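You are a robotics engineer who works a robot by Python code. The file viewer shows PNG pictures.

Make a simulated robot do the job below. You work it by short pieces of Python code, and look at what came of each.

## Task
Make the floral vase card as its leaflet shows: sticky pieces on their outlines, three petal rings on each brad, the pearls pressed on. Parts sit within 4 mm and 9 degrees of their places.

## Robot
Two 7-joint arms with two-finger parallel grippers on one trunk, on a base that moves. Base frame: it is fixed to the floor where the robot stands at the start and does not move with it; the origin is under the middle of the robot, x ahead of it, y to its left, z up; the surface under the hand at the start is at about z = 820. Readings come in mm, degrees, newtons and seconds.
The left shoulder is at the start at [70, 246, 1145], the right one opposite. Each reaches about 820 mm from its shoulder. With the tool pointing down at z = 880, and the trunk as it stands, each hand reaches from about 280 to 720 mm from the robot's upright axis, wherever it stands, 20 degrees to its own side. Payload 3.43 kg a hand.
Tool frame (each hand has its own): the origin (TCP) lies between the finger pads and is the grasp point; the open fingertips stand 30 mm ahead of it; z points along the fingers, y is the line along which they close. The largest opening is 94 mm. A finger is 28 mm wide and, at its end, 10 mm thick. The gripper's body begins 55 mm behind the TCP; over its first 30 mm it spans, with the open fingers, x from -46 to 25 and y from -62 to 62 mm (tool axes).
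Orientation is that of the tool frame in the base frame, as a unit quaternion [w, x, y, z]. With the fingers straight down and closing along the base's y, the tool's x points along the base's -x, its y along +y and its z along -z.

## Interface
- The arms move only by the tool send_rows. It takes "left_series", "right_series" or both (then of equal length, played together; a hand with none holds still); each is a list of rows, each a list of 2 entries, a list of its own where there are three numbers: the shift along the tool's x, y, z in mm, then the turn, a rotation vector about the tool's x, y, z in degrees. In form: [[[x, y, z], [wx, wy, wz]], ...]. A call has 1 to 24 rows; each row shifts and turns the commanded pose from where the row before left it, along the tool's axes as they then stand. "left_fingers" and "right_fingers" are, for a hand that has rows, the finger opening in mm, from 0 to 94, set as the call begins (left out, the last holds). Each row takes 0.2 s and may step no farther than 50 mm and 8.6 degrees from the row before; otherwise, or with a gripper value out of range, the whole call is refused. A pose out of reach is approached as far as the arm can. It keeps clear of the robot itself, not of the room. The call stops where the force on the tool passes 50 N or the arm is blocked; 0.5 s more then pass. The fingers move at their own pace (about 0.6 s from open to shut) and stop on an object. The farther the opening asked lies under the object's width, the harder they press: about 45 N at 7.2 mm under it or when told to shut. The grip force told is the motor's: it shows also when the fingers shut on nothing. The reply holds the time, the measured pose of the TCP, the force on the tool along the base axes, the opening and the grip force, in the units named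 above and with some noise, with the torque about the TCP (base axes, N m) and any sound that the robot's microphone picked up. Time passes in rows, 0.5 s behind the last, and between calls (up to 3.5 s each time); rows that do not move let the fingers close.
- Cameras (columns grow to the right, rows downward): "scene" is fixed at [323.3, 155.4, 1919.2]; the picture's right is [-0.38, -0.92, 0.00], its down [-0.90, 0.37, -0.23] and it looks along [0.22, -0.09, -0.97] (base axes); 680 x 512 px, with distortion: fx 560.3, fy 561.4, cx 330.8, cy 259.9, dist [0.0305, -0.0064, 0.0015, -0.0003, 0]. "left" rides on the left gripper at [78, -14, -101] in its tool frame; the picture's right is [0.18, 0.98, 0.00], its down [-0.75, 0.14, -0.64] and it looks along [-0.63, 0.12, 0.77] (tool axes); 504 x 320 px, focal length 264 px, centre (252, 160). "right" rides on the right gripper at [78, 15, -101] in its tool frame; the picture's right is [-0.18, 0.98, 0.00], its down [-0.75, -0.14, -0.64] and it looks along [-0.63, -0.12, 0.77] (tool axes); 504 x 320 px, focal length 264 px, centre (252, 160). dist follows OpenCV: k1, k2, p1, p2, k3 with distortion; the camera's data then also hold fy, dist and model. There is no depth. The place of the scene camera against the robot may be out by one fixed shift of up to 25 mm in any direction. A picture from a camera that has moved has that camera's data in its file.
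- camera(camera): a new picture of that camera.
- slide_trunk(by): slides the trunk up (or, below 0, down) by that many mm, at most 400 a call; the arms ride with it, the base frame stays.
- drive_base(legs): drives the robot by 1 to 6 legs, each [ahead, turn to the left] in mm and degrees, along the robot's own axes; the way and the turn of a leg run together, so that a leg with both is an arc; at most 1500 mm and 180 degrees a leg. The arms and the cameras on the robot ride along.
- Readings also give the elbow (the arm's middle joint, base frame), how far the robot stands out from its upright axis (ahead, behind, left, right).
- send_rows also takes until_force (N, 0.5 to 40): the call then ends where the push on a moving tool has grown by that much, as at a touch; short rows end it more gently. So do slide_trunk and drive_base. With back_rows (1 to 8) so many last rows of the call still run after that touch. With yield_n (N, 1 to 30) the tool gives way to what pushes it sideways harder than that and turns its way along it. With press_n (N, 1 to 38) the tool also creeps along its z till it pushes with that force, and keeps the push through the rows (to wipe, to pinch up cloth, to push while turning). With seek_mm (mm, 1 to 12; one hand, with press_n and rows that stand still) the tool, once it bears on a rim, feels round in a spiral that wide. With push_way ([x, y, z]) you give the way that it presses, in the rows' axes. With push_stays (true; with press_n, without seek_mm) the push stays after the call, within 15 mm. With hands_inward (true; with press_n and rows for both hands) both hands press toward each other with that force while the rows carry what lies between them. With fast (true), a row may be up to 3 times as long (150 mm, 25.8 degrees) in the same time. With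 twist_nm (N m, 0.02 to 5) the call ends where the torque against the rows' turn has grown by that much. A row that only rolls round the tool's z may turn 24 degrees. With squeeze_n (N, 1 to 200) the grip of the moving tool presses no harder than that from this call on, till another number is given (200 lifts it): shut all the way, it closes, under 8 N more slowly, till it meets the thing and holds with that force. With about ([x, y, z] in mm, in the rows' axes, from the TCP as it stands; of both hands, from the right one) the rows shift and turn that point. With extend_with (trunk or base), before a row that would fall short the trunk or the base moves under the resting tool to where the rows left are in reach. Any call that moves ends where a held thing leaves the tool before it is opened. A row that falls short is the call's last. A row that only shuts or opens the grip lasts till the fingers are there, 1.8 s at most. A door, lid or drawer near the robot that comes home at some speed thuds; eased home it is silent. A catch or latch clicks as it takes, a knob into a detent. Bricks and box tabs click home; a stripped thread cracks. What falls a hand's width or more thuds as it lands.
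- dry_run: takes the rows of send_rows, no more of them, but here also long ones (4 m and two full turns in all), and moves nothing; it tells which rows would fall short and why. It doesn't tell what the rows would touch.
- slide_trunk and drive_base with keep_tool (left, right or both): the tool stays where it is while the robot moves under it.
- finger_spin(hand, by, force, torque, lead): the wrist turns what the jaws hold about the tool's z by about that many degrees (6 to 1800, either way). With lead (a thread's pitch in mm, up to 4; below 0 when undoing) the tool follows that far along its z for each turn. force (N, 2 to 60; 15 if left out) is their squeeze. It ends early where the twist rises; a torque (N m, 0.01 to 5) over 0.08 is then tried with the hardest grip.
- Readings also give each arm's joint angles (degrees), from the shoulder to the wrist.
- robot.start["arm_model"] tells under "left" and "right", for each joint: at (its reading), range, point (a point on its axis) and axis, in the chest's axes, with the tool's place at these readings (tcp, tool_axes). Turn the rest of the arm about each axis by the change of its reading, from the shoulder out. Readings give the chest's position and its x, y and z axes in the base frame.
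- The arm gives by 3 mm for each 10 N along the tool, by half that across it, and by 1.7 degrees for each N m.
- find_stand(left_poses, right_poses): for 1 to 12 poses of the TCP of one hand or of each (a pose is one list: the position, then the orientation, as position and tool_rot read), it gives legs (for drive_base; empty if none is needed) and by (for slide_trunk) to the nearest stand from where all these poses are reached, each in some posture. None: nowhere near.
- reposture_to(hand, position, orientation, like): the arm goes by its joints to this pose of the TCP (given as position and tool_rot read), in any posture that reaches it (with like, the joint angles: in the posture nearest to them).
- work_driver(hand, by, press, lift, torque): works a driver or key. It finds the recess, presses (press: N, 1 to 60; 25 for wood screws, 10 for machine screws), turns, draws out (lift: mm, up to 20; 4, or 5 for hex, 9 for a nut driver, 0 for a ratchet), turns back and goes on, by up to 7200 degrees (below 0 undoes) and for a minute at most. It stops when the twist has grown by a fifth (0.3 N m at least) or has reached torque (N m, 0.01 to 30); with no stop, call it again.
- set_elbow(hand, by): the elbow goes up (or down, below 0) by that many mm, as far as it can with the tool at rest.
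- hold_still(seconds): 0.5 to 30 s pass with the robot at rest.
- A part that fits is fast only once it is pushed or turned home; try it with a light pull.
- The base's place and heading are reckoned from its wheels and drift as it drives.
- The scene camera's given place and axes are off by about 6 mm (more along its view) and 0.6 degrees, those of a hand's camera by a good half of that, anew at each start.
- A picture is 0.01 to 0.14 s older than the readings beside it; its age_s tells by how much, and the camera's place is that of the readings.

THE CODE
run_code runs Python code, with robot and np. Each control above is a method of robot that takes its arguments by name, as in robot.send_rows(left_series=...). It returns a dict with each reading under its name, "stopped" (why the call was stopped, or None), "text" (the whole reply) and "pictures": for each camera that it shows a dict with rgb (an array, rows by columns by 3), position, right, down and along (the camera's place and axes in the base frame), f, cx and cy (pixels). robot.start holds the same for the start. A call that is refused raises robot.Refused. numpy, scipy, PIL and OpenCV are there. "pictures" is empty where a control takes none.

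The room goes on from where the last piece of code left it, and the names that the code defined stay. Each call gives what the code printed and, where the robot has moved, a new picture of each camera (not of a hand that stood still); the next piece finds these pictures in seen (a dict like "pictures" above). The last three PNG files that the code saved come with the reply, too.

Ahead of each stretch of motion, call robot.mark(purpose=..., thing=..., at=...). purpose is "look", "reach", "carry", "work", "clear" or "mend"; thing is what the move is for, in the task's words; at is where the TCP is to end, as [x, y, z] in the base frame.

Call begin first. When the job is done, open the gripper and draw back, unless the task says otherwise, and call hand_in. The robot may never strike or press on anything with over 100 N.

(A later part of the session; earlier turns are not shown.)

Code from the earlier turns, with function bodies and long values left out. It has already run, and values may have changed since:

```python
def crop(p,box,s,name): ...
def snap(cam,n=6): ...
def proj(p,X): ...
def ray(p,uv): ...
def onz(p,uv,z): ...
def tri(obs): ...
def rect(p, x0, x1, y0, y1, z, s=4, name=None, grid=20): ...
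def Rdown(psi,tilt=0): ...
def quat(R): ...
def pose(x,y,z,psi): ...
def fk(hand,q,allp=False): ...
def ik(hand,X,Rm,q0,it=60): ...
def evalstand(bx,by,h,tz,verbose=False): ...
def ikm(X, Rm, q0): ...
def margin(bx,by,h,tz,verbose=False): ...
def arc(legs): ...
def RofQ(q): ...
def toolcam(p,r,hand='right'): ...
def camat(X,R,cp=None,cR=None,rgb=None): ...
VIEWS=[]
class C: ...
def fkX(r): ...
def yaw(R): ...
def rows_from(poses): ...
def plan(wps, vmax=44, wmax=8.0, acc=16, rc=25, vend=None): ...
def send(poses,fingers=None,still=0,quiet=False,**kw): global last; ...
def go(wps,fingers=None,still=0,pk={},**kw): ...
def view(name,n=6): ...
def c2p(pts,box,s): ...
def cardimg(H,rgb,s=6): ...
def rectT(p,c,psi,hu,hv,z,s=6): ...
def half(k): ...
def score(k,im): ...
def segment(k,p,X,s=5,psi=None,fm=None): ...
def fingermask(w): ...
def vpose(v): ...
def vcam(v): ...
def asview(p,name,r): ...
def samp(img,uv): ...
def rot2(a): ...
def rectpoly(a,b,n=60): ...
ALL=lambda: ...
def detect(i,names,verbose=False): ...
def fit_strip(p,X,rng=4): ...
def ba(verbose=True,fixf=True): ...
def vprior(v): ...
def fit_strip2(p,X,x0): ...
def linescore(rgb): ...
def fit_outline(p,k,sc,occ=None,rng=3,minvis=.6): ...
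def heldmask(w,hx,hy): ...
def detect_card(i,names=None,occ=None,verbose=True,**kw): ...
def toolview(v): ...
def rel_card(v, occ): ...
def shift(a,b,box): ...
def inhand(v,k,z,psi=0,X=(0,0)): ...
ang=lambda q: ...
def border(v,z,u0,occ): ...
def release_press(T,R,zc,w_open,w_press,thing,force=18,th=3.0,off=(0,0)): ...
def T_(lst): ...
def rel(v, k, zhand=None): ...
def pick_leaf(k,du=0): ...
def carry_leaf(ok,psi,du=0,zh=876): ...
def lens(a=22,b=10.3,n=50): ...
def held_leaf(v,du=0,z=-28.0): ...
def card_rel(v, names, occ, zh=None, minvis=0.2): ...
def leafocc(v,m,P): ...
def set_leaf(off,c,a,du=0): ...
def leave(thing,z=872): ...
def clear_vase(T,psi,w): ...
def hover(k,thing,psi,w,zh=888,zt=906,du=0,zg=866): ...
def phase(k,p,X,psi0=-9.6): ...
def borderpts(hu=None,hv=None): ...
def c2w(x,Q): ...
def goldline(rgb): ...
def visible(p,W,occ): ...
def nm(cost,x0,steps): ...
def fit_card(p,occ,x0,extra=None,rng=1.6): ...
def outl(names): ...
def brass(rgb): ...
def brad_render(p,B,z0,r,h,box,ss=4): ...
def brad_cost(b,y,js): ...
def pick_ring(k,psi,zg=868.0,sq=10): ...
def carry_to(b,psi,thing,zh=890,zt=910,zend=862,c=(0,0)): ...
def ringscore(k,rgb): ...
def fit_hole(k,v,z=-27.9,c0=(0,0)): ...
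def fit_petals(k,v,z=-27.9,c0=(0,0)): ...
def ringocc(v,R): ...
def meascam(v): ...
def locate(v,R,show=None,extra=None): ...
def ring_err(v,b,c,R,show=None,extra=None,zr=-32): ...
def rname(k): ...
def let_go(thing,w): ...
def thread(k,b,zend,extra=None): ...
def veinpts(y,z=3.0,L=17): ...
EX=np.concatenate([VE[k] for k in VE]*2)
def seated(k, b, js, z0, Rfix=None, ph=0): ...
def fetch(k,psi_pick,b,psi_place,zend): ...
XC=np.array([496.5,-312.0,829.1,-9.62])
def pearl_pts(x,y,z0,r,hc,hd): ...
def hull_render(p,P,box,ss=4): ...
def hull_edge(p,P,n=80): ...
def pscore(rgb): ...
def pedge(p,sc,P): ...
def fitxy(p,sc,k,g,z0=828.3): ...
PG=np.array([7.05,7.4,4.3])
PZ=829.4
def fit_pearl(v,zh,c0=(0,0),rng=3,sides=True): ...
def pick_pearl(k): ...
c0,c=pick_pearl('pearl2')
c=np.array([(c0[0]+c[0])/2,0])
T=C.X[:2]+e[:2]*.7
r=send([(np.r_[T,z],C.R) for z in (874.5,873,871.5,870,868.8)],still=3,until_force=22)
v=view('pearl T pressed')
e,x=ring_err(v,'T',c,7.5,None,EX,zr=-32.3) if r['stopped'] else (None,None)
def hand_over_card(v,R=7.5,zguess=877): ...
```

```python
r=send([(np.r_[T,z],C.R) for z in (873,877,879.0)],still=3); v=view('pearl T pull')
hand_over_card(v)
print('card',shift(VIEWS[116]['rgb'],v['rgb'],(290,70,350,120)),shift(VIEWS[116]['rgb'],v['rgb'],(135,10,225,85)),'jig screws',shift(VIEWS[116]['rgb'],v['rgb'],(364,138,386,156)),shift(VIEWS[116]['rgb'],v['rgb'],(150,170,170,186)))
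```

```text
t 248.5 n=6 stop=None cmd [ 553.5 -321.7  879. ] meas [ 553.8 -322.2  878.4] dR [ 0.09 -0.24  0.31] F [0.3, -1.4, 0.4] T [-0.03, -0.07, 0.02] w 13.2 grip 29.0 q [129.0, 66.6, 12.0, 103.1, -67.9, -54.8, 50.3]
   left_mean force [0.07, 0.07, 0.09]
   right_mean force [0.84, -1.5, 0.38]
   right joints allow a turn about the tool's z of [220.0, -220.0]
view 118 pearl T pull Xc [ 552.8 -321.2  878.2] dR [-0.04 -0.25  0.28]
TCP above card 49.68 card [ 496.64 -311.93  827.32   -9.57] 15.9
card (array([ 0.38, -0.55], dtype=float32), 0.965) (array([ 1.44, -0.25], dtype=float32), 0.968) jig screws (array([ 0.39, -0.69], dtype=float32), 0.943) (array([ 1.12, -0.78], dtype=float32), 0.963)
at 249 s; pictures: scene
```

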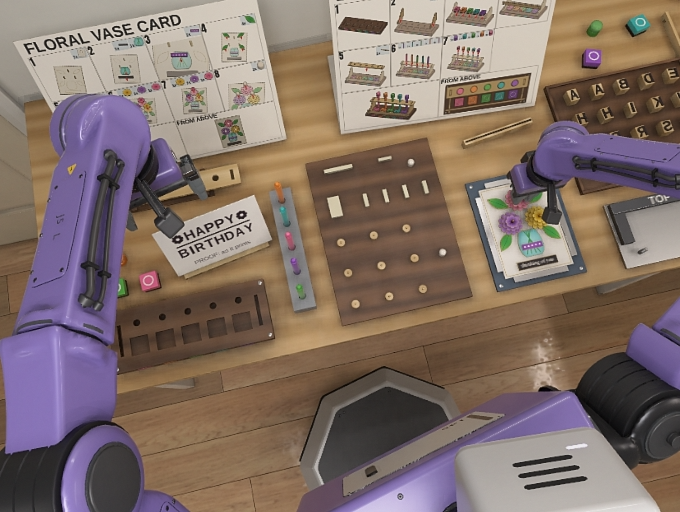

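```python
print(shift(VIEWS[116]['rgb'],v['rgb'],(240,108,258,138)))
T1=T+[.1,-.3]
r=send([(np.r_[T1,z],C.R) for z in (880,881)],still=4); v=view('pearl T pull2')
hand_over_card(v,zguess=879)
print('card',shift(VIEWS[116]['rgb'],v['rgb'],(290,70,350,120)),shift(VIEWS[116]['rgb'],v['rgb'],(135,10,225,85)),'jig screws',shift(VIEWS[116]['rgb'],v['rgb'],(364,138,386,156)),shift(VIEWS[116]['rgb'],v['rgb'],(150,170,170,186)))
crop(np.hstack([VIEWS[j]['rgb'][75:175,205:300] for j in (116,118,-1)]),(0,0,285,100),5.4,'b.png')
```

```text
(array([0.03, 0.06], dtype=float32), 0.967)
t 249.8 n=6 stop=None cmd [ 553.6 -322.   881. ] meas [ 554.8 -322.1  880.7] dR [ 0.2  -0.36  0.31] F [1.6, -0.5, -1.2] T [-0.02, -0.08, -0.02] w 13.2 grip 29.2 q [129.6, 66.9, 11.7, 103.3, -67.9, -55.0, 50.3]
   left_mean force [0.02, 0.05, -0.16]
   right_mean force [1.4, -0.28, -0.99]
   right joints allow a turn about the tool's z of [220.0, -220.0]
view 119 pearl T pull2 Xc [ 552.6 -322.3  880.6] dR [ 0.19 -0.27  0.26]
TCP above card 49.91 card [ 497.08 -311.91  829.09   -9.74] 16.6
card (array([ 0.43, -0.38], dtype=float32), 0.944) (array([ 1.64, -0.41], dtype=float32), 0.971) jig screws (array([-0.67, -1.94], dtype=float32), 0.986) (array([ 1.65, -2.07], dtype=float32), 0.981)
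at 250 s; pictures: scene, b.png
```

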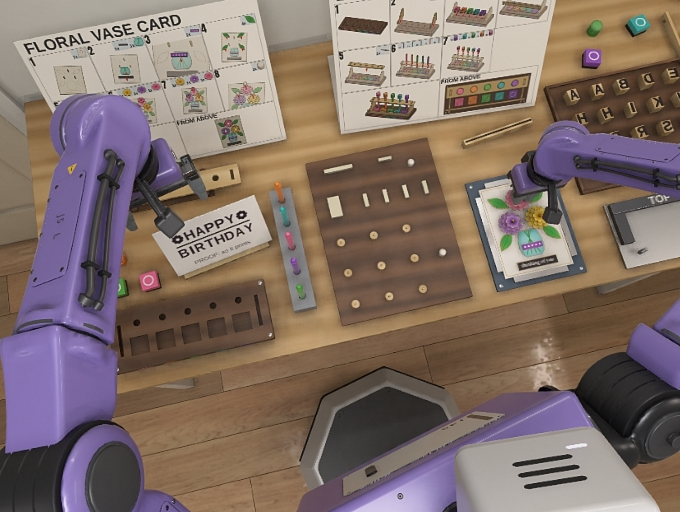

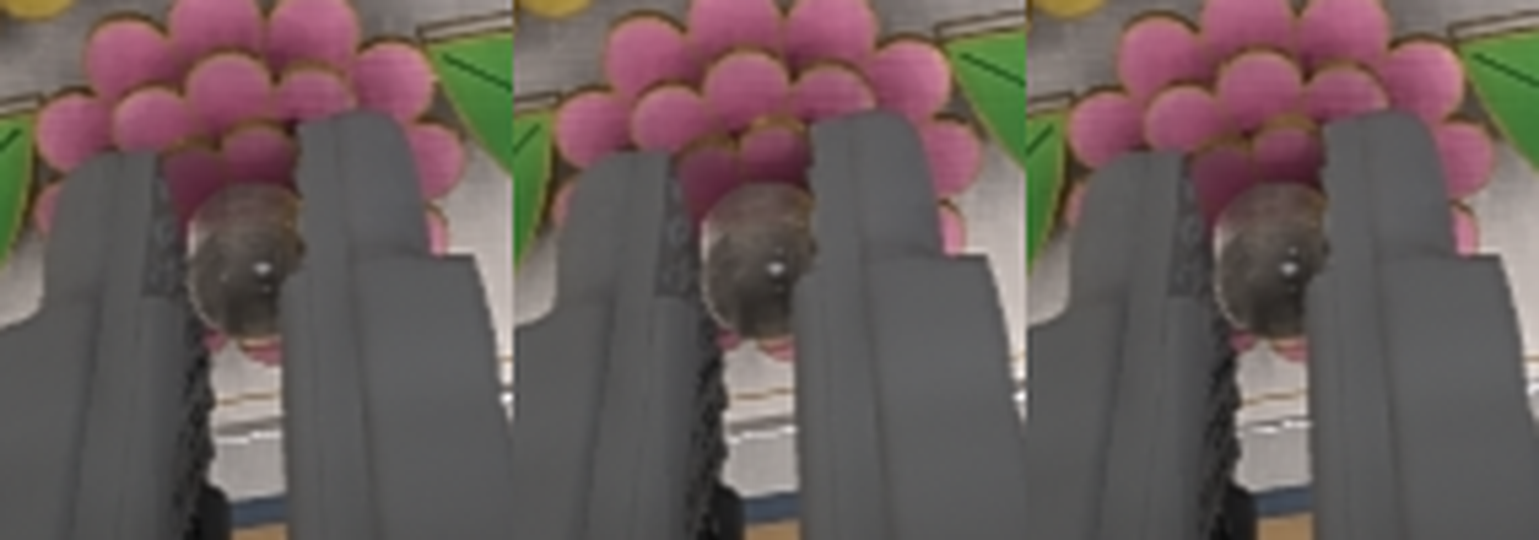

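```python
send([(np.r_[T,z],C.R) for z in (879,877.4)],quiet=True)
vl=let_go('pearl',24)
v=hover('pearl1','pearl',-9.6,28,zh=888,zt=912,zg=861.5)
c0,c=pick_pearl('pearl1'); c=np.array([(c0[0]+c[0])/2,0])
v=carry_to('R',-9.6,'pearl',c=c,zend=877.5,zt=914)
e,x=ring_err(v,'R',c,7.5,'a.png',EX)
crop(vl['rgb'],(130,30,370,190),5,'c.png')
```

```text
view 120 let go pearl Xc [ 553.9 -321.   885.6] dR [-0.   -0.1   0.31]
t 254.0 n=9 stop=None cmd [ 509.9 -133.7  888. ] meas [ 509.8 -134.   889.3] dR [-0.01 -0.11  0.31] F [-0.1, -0.2, -1.0] T [0.02, 0.01, 0.0] w 28.2 grip 0.1 q [120.8, 43.2, 22.7, 121.6, -80.1, -47.6, 91.1]
   right joints allow a turn about the tool's z of [210.0, -260.0]
view 121 over pearl1 Xc [ 509.  -133.8  889.5] dR [-0.14 -0.17  0.39]
hover [0.53 0.28] -0.62
view 122 at pearl1 Xc [ 509.5 -134.5  863. ] dR [-0.   -0.01  0.32]
at [-0.17  0.74] -0.52
t 256.4 n=1 stop=None cmd [ 510.3 -133.6  861.4] meas [ 510.5 -132.4  861.9] dR [-0.01 -0.11  0.31] F [0.1, 0.1, -0.4] T [-0.02, 0.04, 0.01] w 12.8 grip 26.3 q [115.1, 41.7, 23.8, 118.5, -84.1, -45.1, 92.6]
   left_mean force [-0.16, 0.3, 0.28]
   right_mean force [-0.37, -0.16, 0.16]
   right joints allow a turn about the tool's z of [80.0, -260.0]
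view 123 pearl1 held Xc [ 509.8 -132.8  862.8] dR [ 0.   -0.14  0.38]
held [-0.24 -0.06] -0.27
t 258.8 n=11 stop=None cmd [ 503.9 -341.6  890. ] meas [ 503.8 -341.5  890.2] dR [ 0.1  -0.12  0.31] F [0.7, -0.1, 0.8] T [0.01, 0.0, -0.02] w 12.8 grip 26.9 q [151.9, 68.4, -12.9, 111.6, -71.1, -51.4, 48.5]
   left_mean force [-0.11, -0.05, -0.03]
   right_mean force [0.63, -0.15, -0.31]
   right joints allow a turn about the tool's z of [230.0, -220.0]
view 124 over brad R Xc [ 504.  -341.7  890.4] dR [ 0.11 -0.12  0.21]
card [ 496.68 -312.4   829.58   -9.61] score 15.1 pts [190, 126, 72, 0] 668
err [ 0.12 -0.46 -5.92]
at 259 s; pictures: scene, right, a.png, c.png
```

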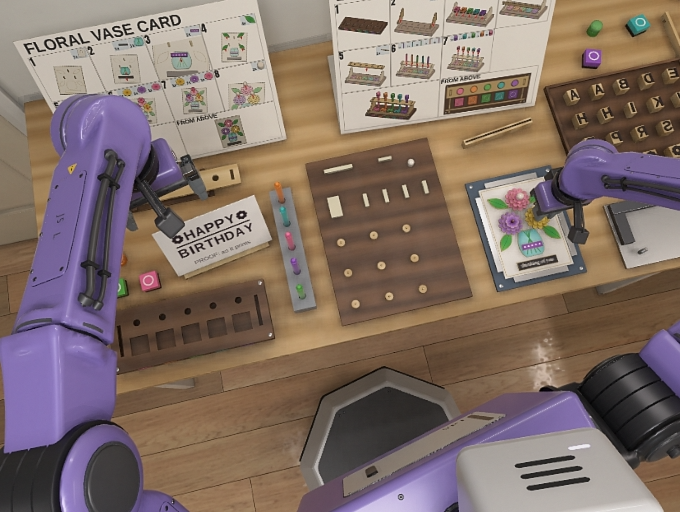

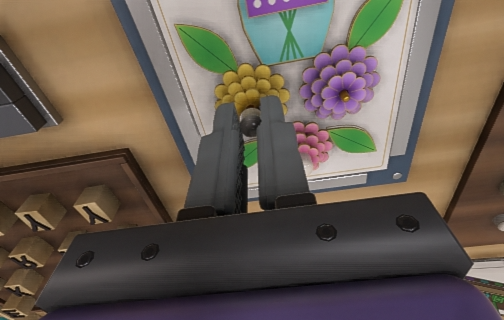

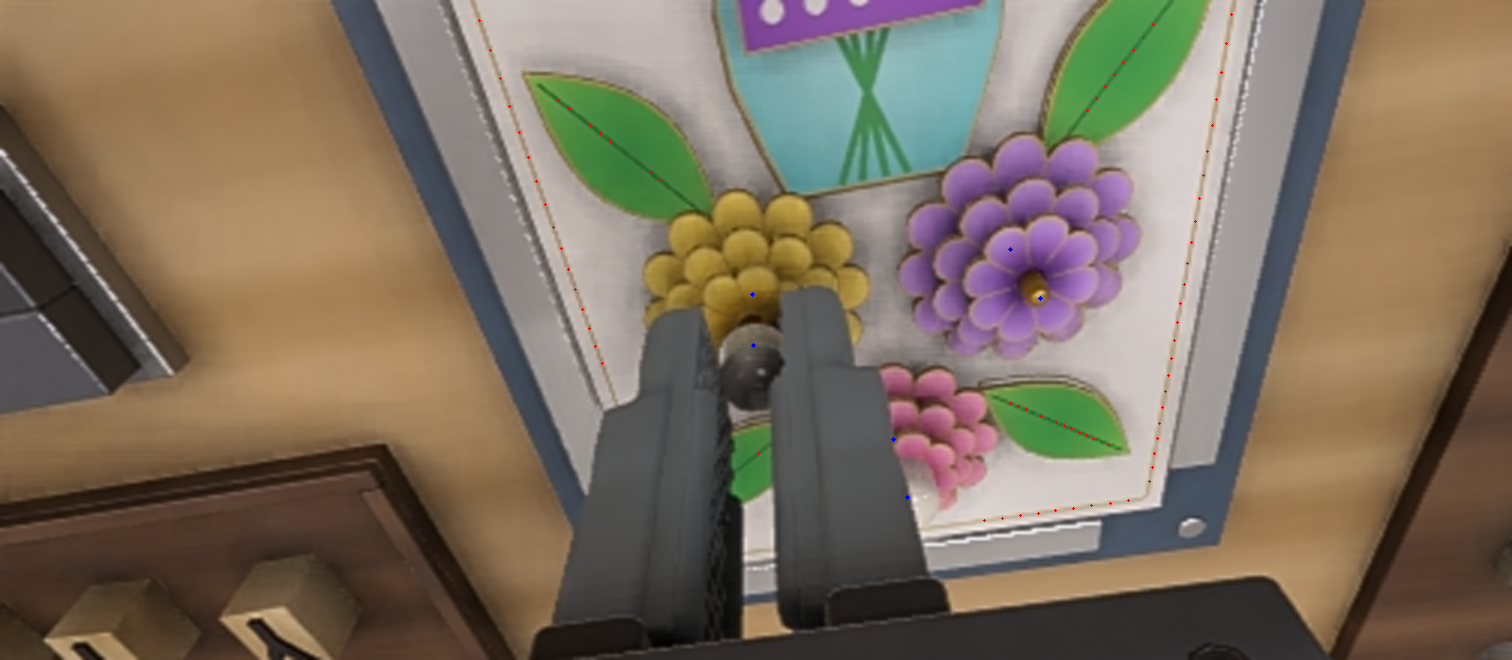

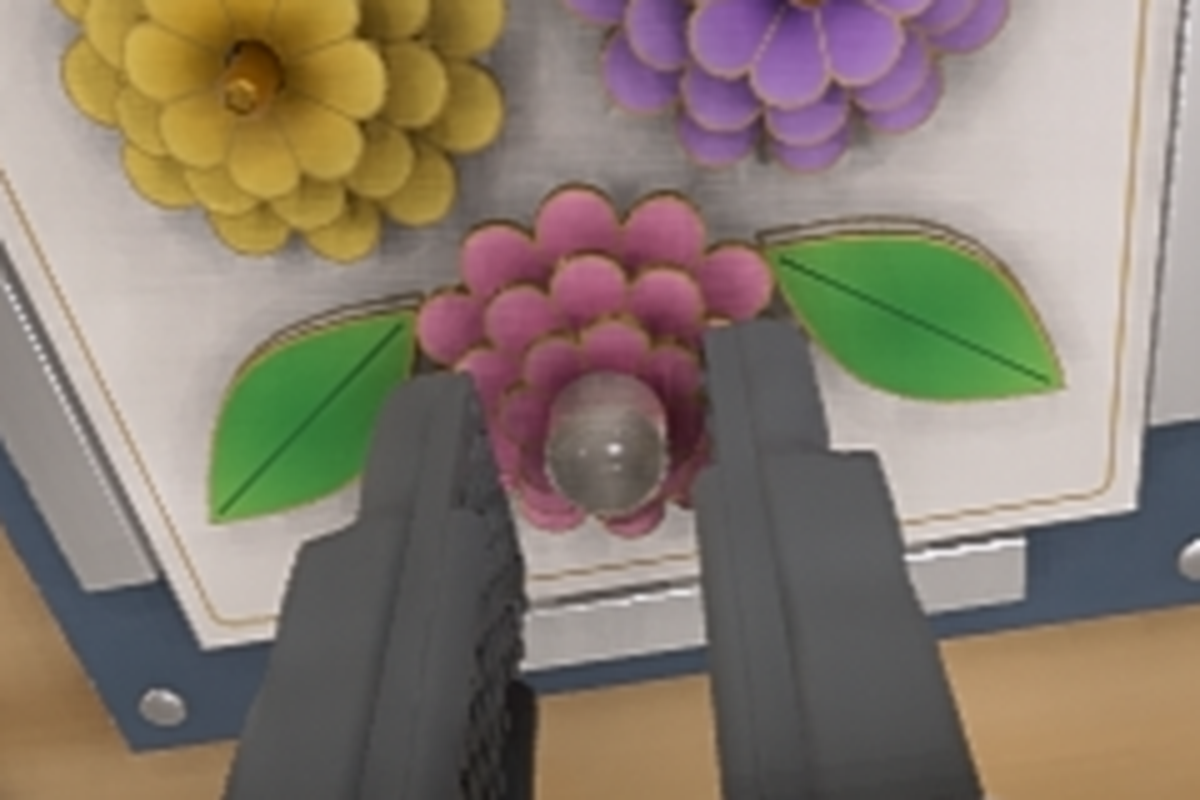

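```python
T=C.X[:2]+e[:2]*.6
robot.mark(purpose='carry',thing='pearl',at=[T[0],T[1],877.5])
send([(np.r_[T,z],C.R) for z in (887.5,885)],still=1)
v=view('pearl just over R')
e,x=ring_err(v,'R',c,7.5,'a.png',EX,zr=-32.3); print(x.round(2))
```

```text
t 259.5 n=3 stop=None cmd [ 503.9 -341.9  885. ] meas [ 504.  -340.8  885.5] dR [0.   0.   0.31] F [0.4, 1.0, -0.4] T [-0.02, 0.0, -0.02] w 12.8 grip 26.4 q [150.3, 68.8, -11.7, 111.1, -71.7, -51.3, 48.7]
   right joints allow a turn about the tool's z of [230.0, -220.0]
view 125 pearl just over R Xc [ 503.2 -341.5  885.6] dR [-0.06 -0.02  0.28]
card [ 496.62 -312.8   828.8    -9.62] score 15.4 pts [191, 122, 72, 0] 669
err [ 0.05 -0.51 -1.4 ]
[ 496.62 -312.8   828.8    -9.62]
at 259 s; pictures: scene, right, a.png
```

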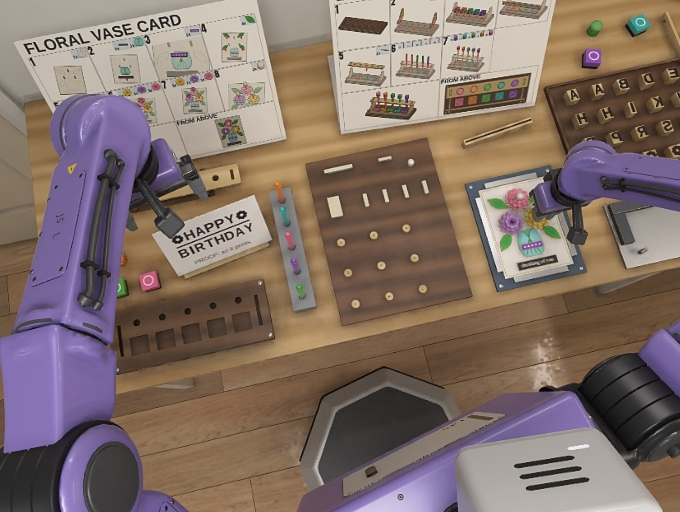

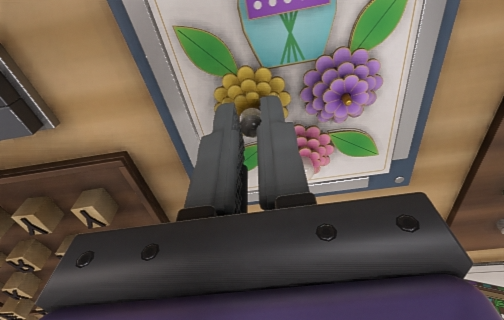

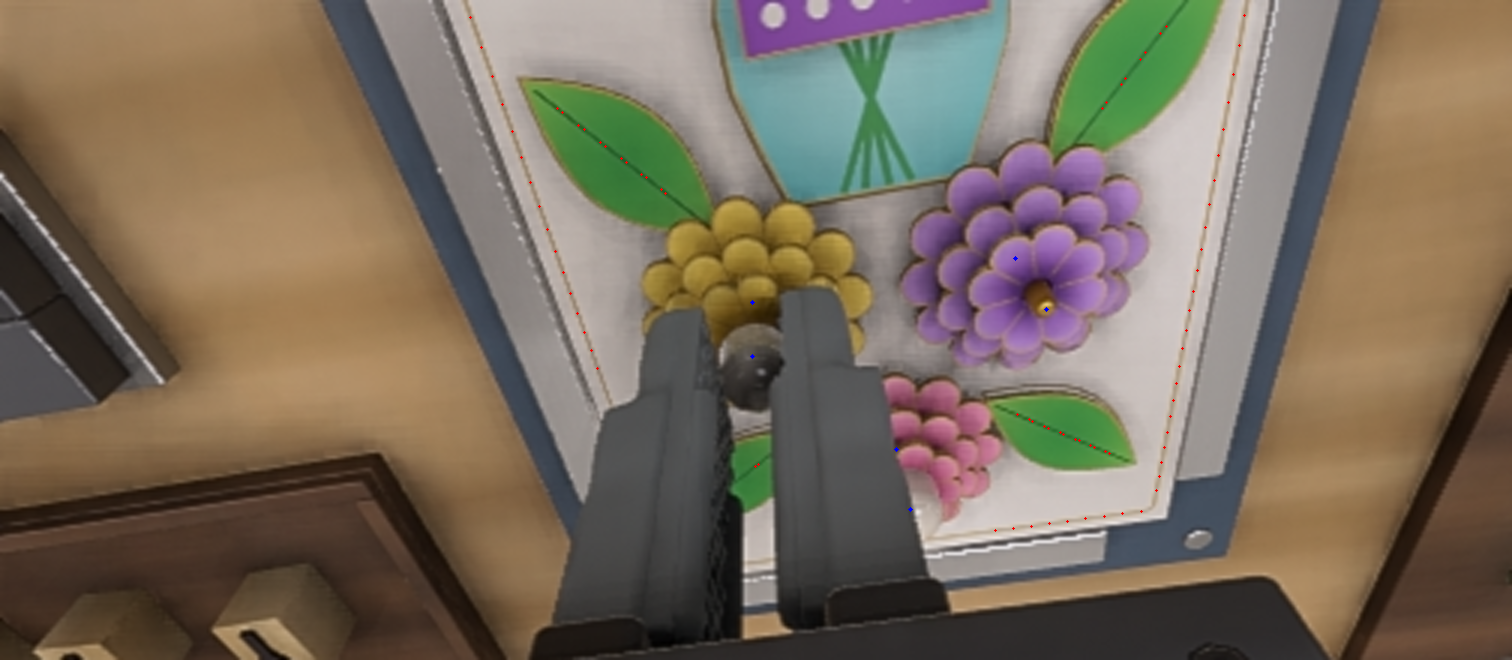

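```python
T=C.X[:2]+e[:2]*.7
robot.mark(purpose='work',thing='pearl',at=[T[0],T[1],877.5])
r=send([(np.r_[T,z],C.R) for z in (883.5,882,880.5,879,877.5,876)],still=2,until_force=7)
v=view('pearl on R light'); hand_over_card(v,zguess=r['right_position'][2])
```

```text
t 261.2 n=8 stop=None cmd [ 504.  -342.2  876. ] meas [ 503.7 -341.3  879.3] dR [-0.12 -0.1   0.31] F [-1.5, 0.0, 4.9] T [0.01, 0.05, 0.02] w 12.8 grip 26.4 q [147.4, 69.5, -9.6, 110.1, -72.7, -50.9, 48.8]
   left_mean force [0.32, 0.29, -0.31]
   right_mean force [-0.59, -0.24, 4.8]
   right joints allow a turn about the tool's z of [230.0, -220.0]
view 126 pearl on R light Xc [ 503.3 -342.1  878.5] dR [-0.1  -0.12  0.26]
TCP above card 49.39 card [ 496.41 -312.73  829.91   -9.6 ] 15.8
at 261 s; pictures: scene, right
```

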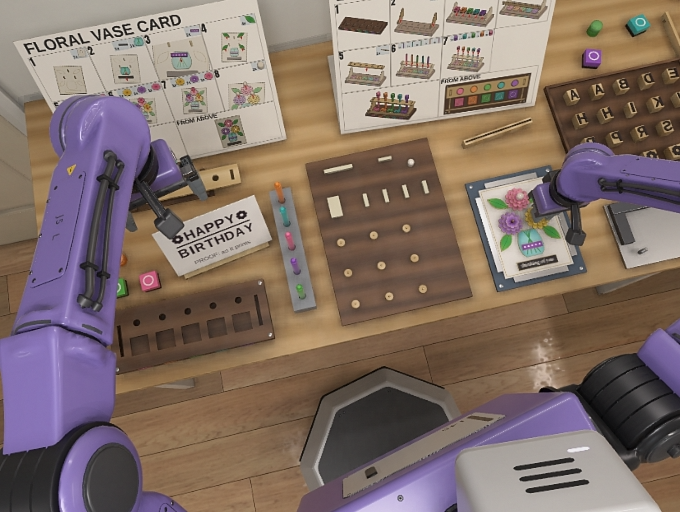

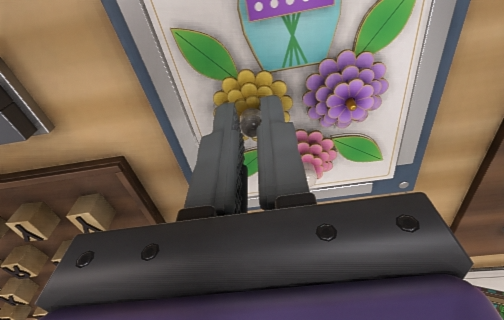

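```python
r=send([(np.r_[T,z],C.R) for z in (874.5,873,871.5,870,868.8)],still=3,until_force=22)
print(r['text'][:1500])
v=view('pearl on R pressed'); hand_over_card(v,zguess=r['right_position'][2])
```

```text
t 263.0 n=8 stop=None cmd [ 504.  -342.2  868.8] meas [ 503.8 -341.2  878.9] dR [-0.37 -0.31  0.31] F [-2.6, -0.9, 21.9] T [-0.05, 0.07, -0.01] w 12.8 grip 26.4 q [146.4, 69.5, -8.7, 109.7, -72.9, -50.7, 48.9]
   left_mean force [-0.33, 0.24, 0.04]
   right_mean force [-3.36, -2.1, 22.34]
   right joints allow a turn about the tool's z of [230.0, -220.0]
   heard snap
t: 263.0
left_position: [656.9, 291.8, 1211.3]
left_tool_rot: [0.0, -0.027, 1.0, 0.0]
left_force: [-0.2, -0.6, -0.7]
left_mean force: [-0.33, 0.24, 0.04]
left_torque: [0.01, 0.03, 0.02]
left_gripper_width: 94.1
left_finger_force: 0.0
left_joint angles: [146.2, 8.2, 23.2, 77.9, 5.6, -87.6, 47.1]
left_elbow: [344.7, 383.2, 1466.6]
right_position: [503.8, -341.2, 878.9]
right_tool_rot: [0.003, 0.081, 0.997, -0.003]
right_force: [-2.6, -0.9, 21.9]
right_mean force: [-3.36, -2.1, 22.34]
right_torque: [-0.05, 0.07, -0.01]
right_gripper_width: 12.8
right_finger_force: 26.4
right_joint angles: [146.4, 69.5, -8.7, 109.7, -72.9, -50.7, 48.9]
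right_elbow: [282.3, -415.3, 1306.0]
right joints allow a turn about the tool's z of: [230.0, -220.0]
trunk travel left (down, up): [-823.0, 17.0]
robot x, y, heading: [104.4, 94.5, 3.2]
stands out: [620.0, 272.0, 346.0, 588.0]
chest position: [104.4, 94.7, 1242.7]
chest axes: [[0.9984, 0.0565, 0.0022], [-0.0565, 0.9984, -0.0018], [-0.0023, 0.0016, 1.0]]
heard: snap
view 127 pearl on R pressed Xc [ 503.7 -340.4  877.9] dR [-0.3  -0.21  0.28]
TCP above card 49.03 card [ 496.4  -312.76  829.87   -9.58] 15.8
at 263 s; pictures: scene
```

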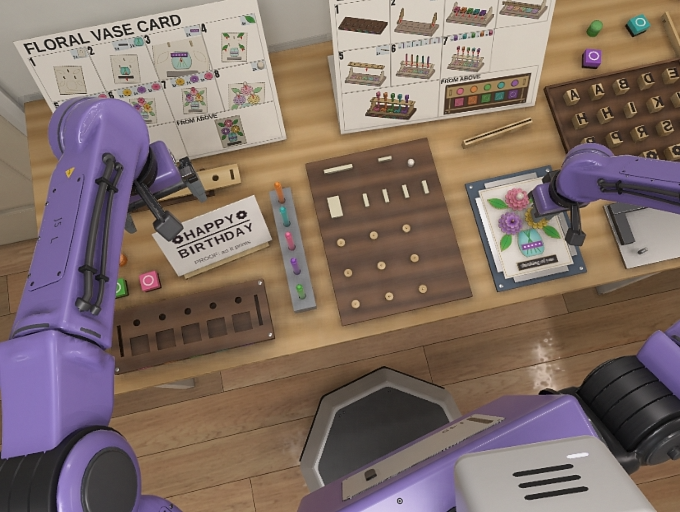

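```python
robot.mark(purpose='clear',thing='pearl',at=[T[0],T[1],885.4])
send([(np.r_[T,z],C.R) for z in (873,877.4)])
v=let_go('pearl',24)
crop(v['rgb'],(170,50,400,200),5,'a.png')
v=hover('pearl3','pearl',-9.6,28,zh=888,zt=912,zg=861.5)
print(fit_pearl(v,C.X[2]+.3))
crop(v['rgb'],(170,50,340,190),5,'b.png')
```

```text
t 263.8 n=2 stop=None cmd [ 504.  -342.2  877.4] meas [ 504.  -341.5  879.5] dR [-0.01 -0.11  0.31] F [-1.5, 0.3, 1.0] T [-0.03, 0.01, -0.03] w 12.8 grip 25.9 q [147.6, 69.1, -9.9, 110.2, -72.4, -50.4, 48.6]
   right joints allow a turn about the tool's z of [230.0, -220.0]
view 128 let go pearl Xc [ 504.  -342.2  886.8] dR [-0.11 -0.16  0.31]
t 267.7 n=11 stop=None cmd [ 710.7 -154.9  888. ] meas [ 708.6 -153.   888.2] dR [0.   0.   0.31] F [-0.1, 0.2, -0.1] T [0.02, 0.01, 0.02] w 27.9 grip 0.1 q [103.3, 27.5, 33.6, 70.5, -39.1, -58.6, 52.1]
   right joints allow a turn about the tool's z of [160.0, -240.0]
view 129 over pearl3 Xc [ 709.7 -153.   887.3] dR [-0.12 -0.01  0.29]
(array([ 1.21422575, -0.89554545]), np.float64(-0.6842428799540764))
at 268 s; pictures: scene, right, a.png, b.png
```

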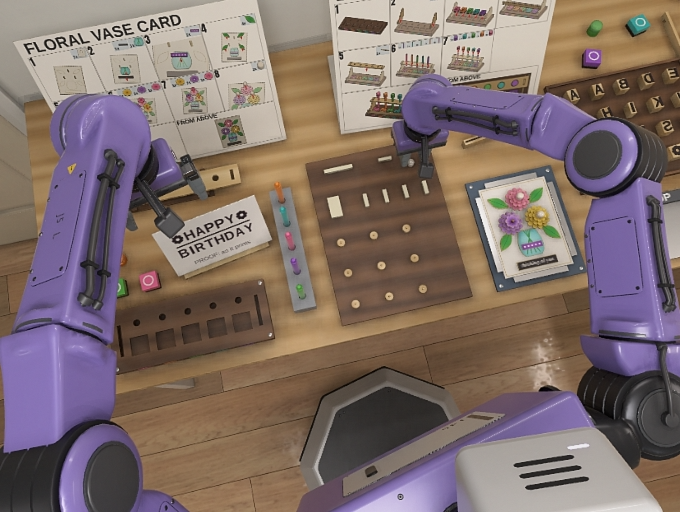

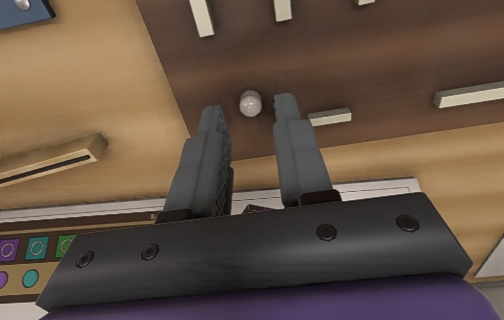

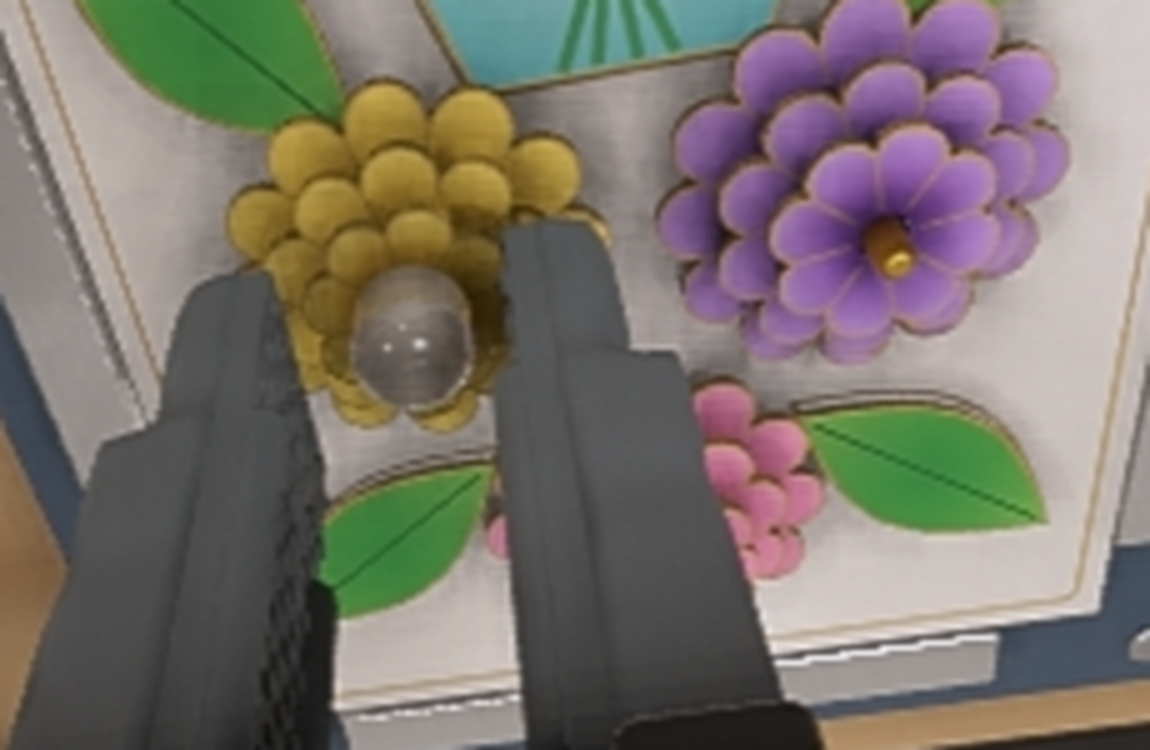

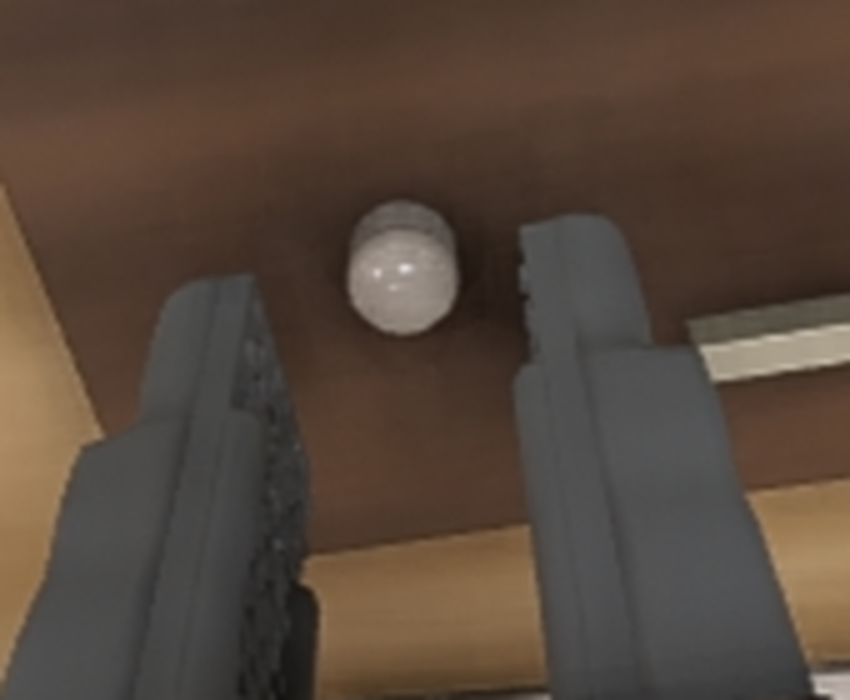

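```python
c0,c=pick_pearl('pearl3'); c=np.array([(c0[0]+c[0])/2,0]); print(c)
crop(VIEWS[-1]['rgb'],(170,50,340,190),5,'b.png')
v=carry_to('L',-9.6,'pearl',c=c,zend=877.5,zt=914)
e,x=ring_err(v,'L',c,7.5,'a.png',EX)
```

```text
hover [ 1.21 -0.9 ] -0.68
view 130 at pearl3 Xc [ 710.2 -154.4  862.6] dR [ 0.04 -0.05  0.24]
at [-0.1   0.43] -0.66
t 270.3 n=1 stop=None cmd [ 711.3 -155.7  861.4] meas [ 711.1 -154.8  862.8] dR [-0.01 -0.11  0.2 ] F [-1.5, 0.0, 0.6] T [0.0, -0.03, -0.01] w 12.5 grip 26.1 q [98.1, 26.8, 35.4, 66.5, -40.8, -57.1, 50.9]
   left_mean force [-0.03, -0.07, -0.07]
   right_mean force [-0.28, 0.18, 0.24]
   right joints allow a turn about the tool's z of [160.0, -230.0]
view 131 pearl3 held Xc [ 710.6 -154.6  862.3] dR [ 0.05 -0.04  0.24]
held [-0.19 -0.15] -0.33
[-0.1409578  0.       ]
t 273.0 n=12 stop=None cmd [ 513.2 -286.4  890. ] meas [ 513.  -286.5  891.6] dR [-0.01 -0.11  0.2 ] F [0.2, 0.4, 0.3] T [-0.01, -0.01, -0.01] w 12.5 grip 27.1 q [140.3, 61.3, -1.2, 115.4, -72.8, -48.4, 59.0]
   left_mean force [-0.15, -0.17, 0.14]
   right_mean force [0.26, 0.49, 0.09]
   right joints allow a turn about the tool's z of [230.0, -230.0]
view 132 over brad L Xc [ 512.9 -286.3  892. ] dR [-0.1  -0.11  0.21]
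card [ 497.28 -312.37  828.67   -9.6 ] score 15.0 pts [122, 248, 5, 0] 617
err [ 0.71 -0.34 -6.83]
at 273 s; pictures: scene, right, b.png, a.png
```

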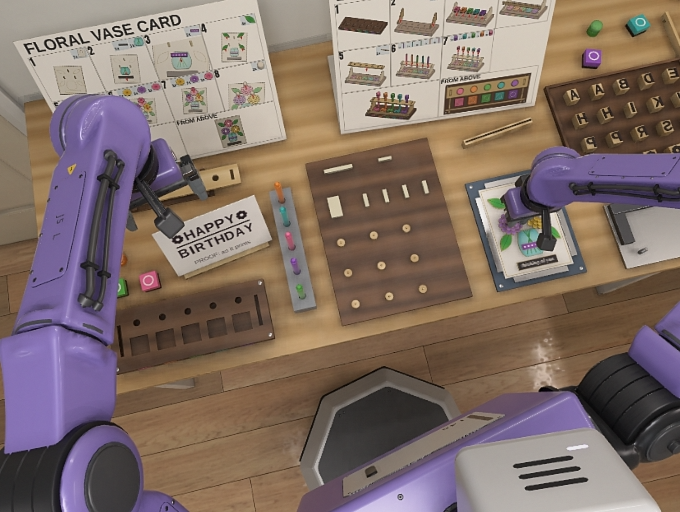

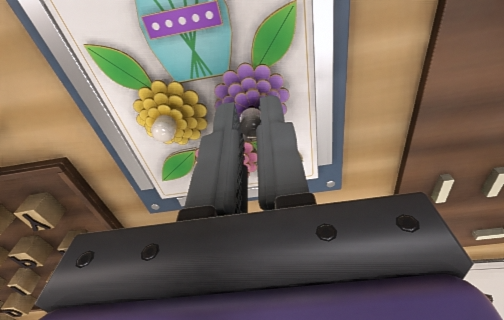

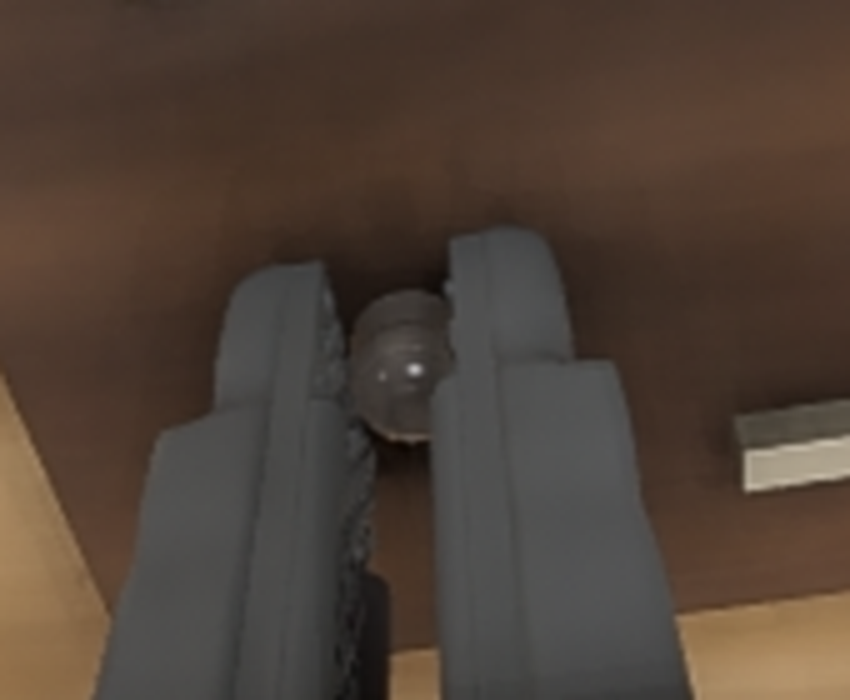

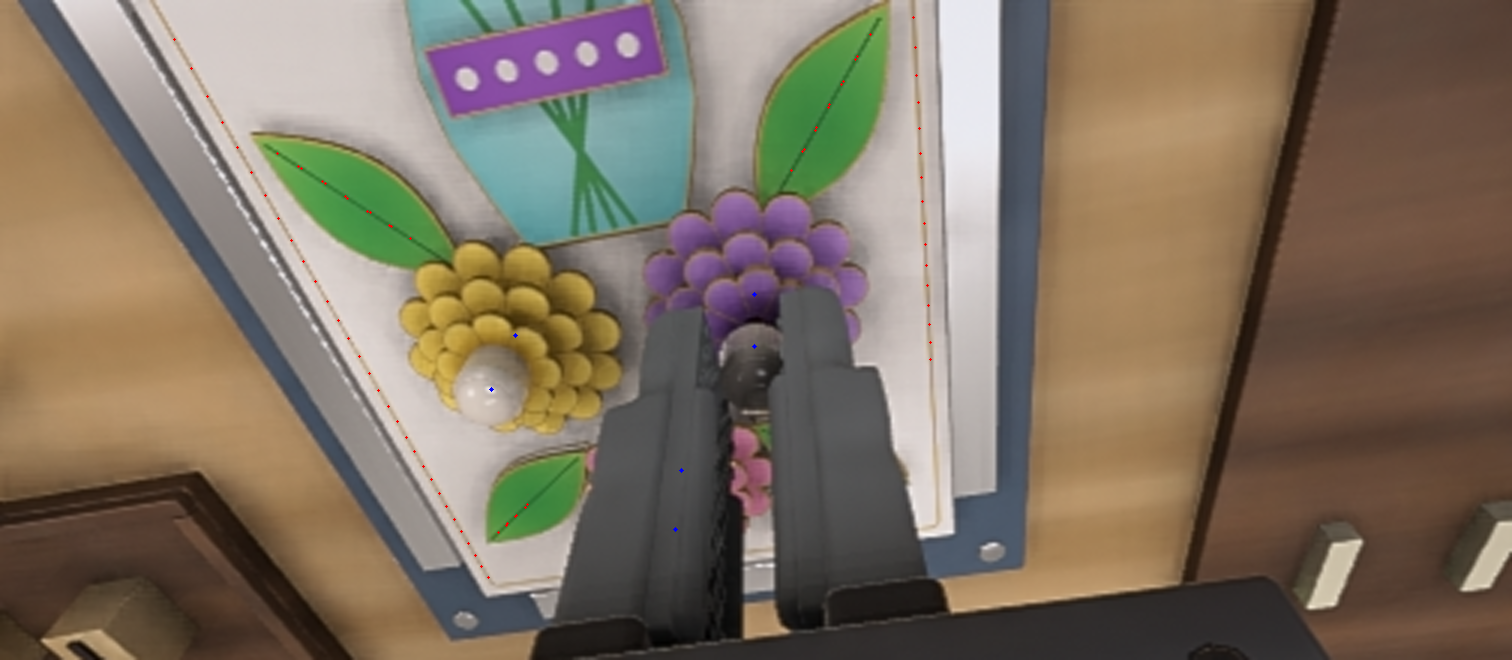

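```python
T=C.X[:2]+e[:2]*.6
robot.mark(purpose='carry',thing='pearl',at=[T[0],T[1],877.5])
send([(np.r_[T,z],C.R) for z in (887.3,884.8)],still=1)
v=view('pearl just over L')
e,x=ring_err(v,'L',c,7.5,'a.png',EX,zr=-32.3); print(x.round(2))
```

```text
t 273.8 n=3 stop=None cmd [ 513.6 -286.6  884.8] meas [ 514.3 -285.5  886.8] dR [-0.01 -0.11  0.31] F [0.2, 0.6, -0.7] T [0.01, 0.01, -0.04] w 12.5 grip 26.7 q [138.5, 61.1, -0.2, 114.9, -73.4, -47.6, 59.1]
   right joints allow a turn about the tool's z of [230.0, -230.0]
view 133 pearl just over L Xc [ 512.3 -286.6  884.3] dR [-0.06 -0.05  0.23]
card [ 497.2  -312.75  829.     -9.57] score 15.4 pts [126, 248, 6, 0] 624
err [ 0.2  -0.52 -1.  ]
[ 497.2  -312.75  829.     -9.57]
at 274 s; pictures: scene, right, a.png
```

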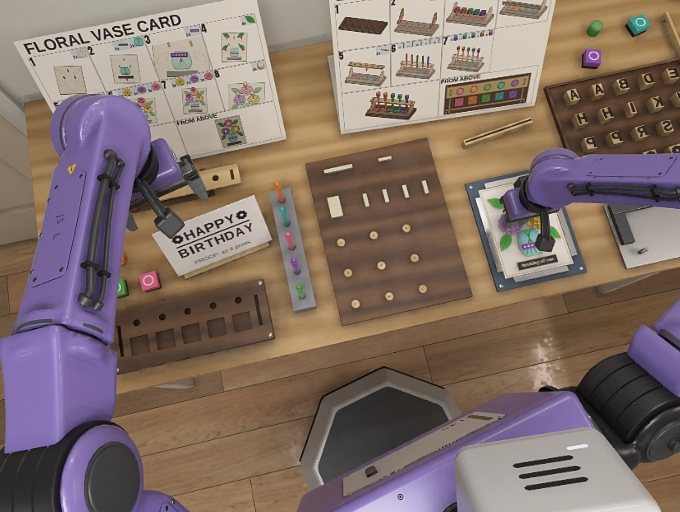

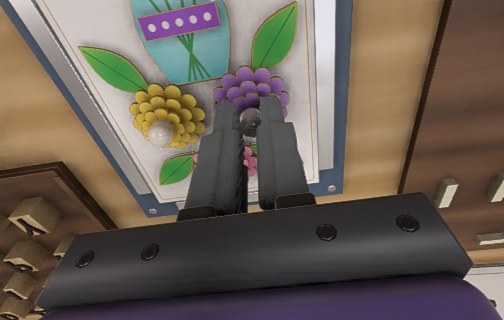

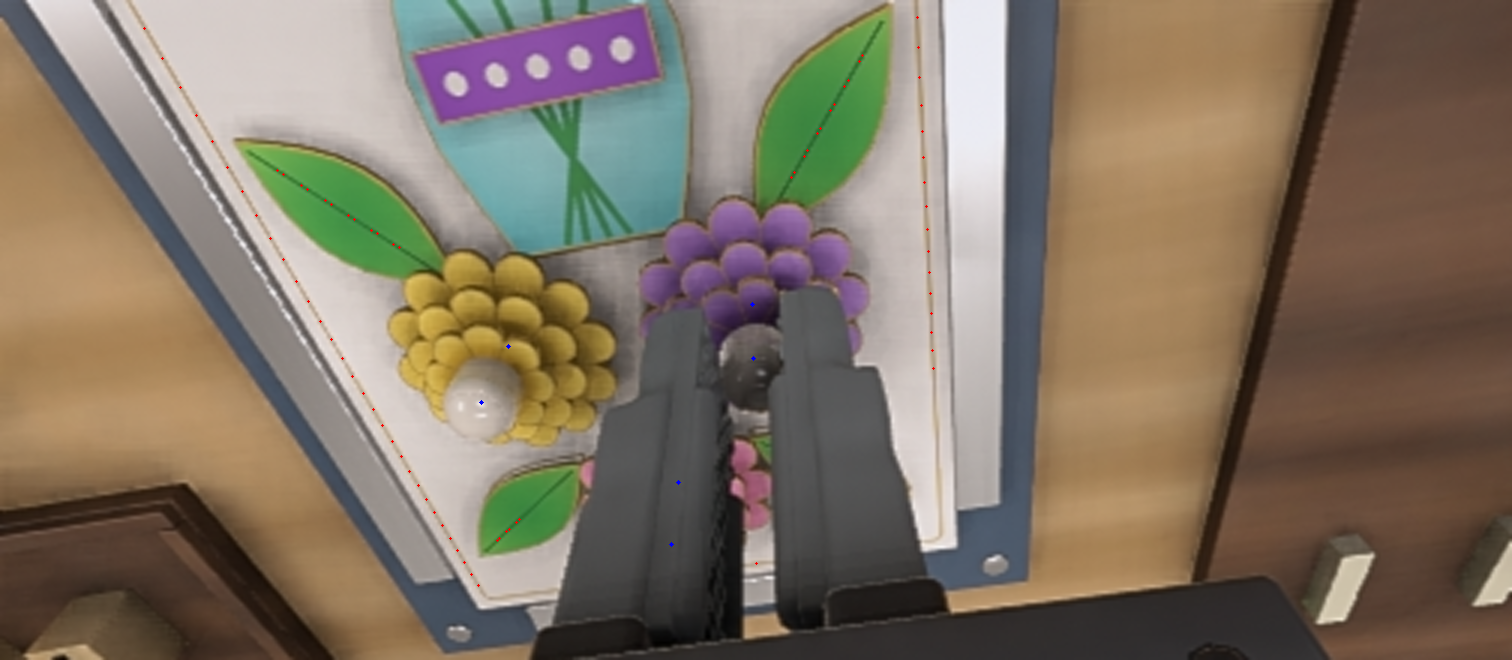

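```python
T=C.X[:2]+e[:2]*.7
robot.mark(purpose='work',thing='pearl',at=[T[0],T[1],877.5])
r=send([(np.r_[T,z],C.R) for z in (883.5,882,880.5,879,877.5,876)],still=2,until_force=7)
v=view('pearl on L light'); h=hand_over_card(v,zguess=r['right_position'][2])
if not r['stopped'] and h<50.3:
    r=send([(np.r_[T,z],C.R) for z in (874.5,873,871.5,870,868.8)],still=3,until_force=22)
    v=view('pearl on L pressed'); hand_over_card(v,zguess=r['right_position'][2])
```

```text
t 275.7 n=8 stop=None cmd [ 513.7 -286.9  876. ] meas [ 514.  -286.1  878.7] dR [-0.12 -0.1   0.2 ] F [-0.2, -0.8, 5.2] T [-0.05, 0.0, 0.0] w 12.5 grip 26.0 q [135.5, 62.1, 1.9, 113.8, -75.1, -47.4, 59.7]
   left_mean force [-0.12, -0.32, 0.07]
   right_mean force [-0.34, -0.38, 4.29]
   right joints allow a turn about the tool's z of [230.0, -230.0]
view 134 pearl on L light Xc [ 513.9 -286.2  878.8] dR [-0.08 -0.2   0.24]
TCP above card 49.41 card [ 497.06 -312.59  829.29   -9.6 ] 16.0
t 277.4 n=8 stop=None cmd [ 513.7 -286.9  868.8] meas [ 514.1 -285.8  877.1] dR [-0.26 -0.32  0.42] F [-1.4, -2.0, 22.1] T [-0.07, 0.03, 0.0] w 12.5 grip 26.6 q [134.7, 61.8, 2.3, 113.4, -75.3, -47.0, 59.6]
   left_mean force [0.1, -0.13, 0.09]
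   right_mean force [-1.81, -2.03, 22.02]
   right joints allow a turn about the tool's z of [230.0, -230.0]
   heard snap
view 135 pearl on L pressed Xc [ 514.6 -286.5  877.9] dR [-0.3  -0.33  0.32]
TCP above card 48.81 card [ 497.11 -312.76  828.29   -9.58] 15.7
at 277 s; pictures: scene, right
```

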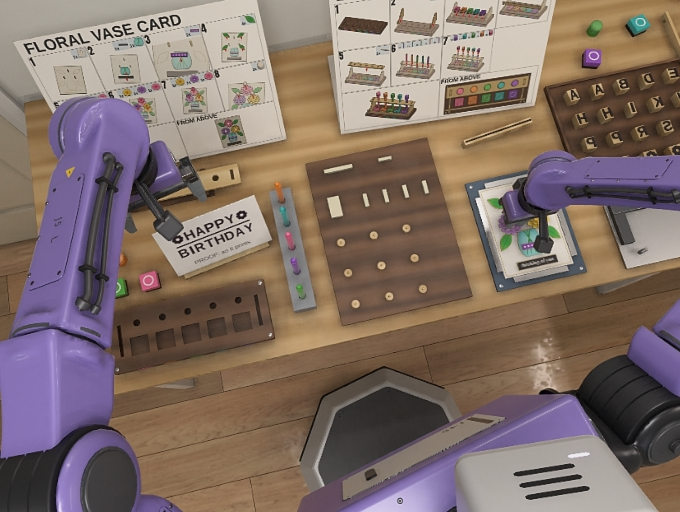

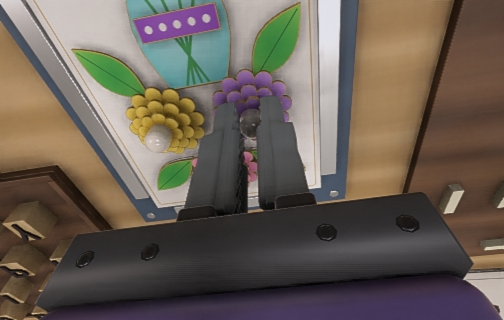

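```python
robot.mark(purpose='clear',thing='pearl',at=[440,-303,995])
send([(np.r_[T,z],C.R) for z in (873,877.4)],quiet=True)
send([(np.r_[T,z],C.R) for z in (877.4,879.4,885.4)],fingers=24,squeeze_n=200,quiet=True)
go([(T[0],T[1],935,-9.6),(440,-303,995,-9.6)],fingers=94,pk=dict(rc=30),still=1)
v=view('final',10)
from PIL import Image
Image.fromarray(np.ascontiguousarray(v['rgb'][::-1,::-1]).astype(np.uint8)).crop((130,110,380,320)).resize((1250,1050),Image.LANCZOS).save('a.png')
```

```text
t 281.4 n=7 stop=None cmd [ 440. -303.  995.] meas [ 440.8 -303.2  995.2] dR [-0.01 -0.11  0.2 ] F [-0.4, -0.2, 0.4] T [0.01, 0.01, 0.0] w 94.0 grip 0.1 q [169.8, 32.0, -31.3, 134.6, -41.9, -31.8, 28.0]
   right joints allow a turn about the tool's z of [230.0, -200.0]
view 136 final Xc [ 439.9 -302.5  994.3] dR [-0.05 -0.17  0.28]
at 281 s; pictures: scene, right, a.png
```

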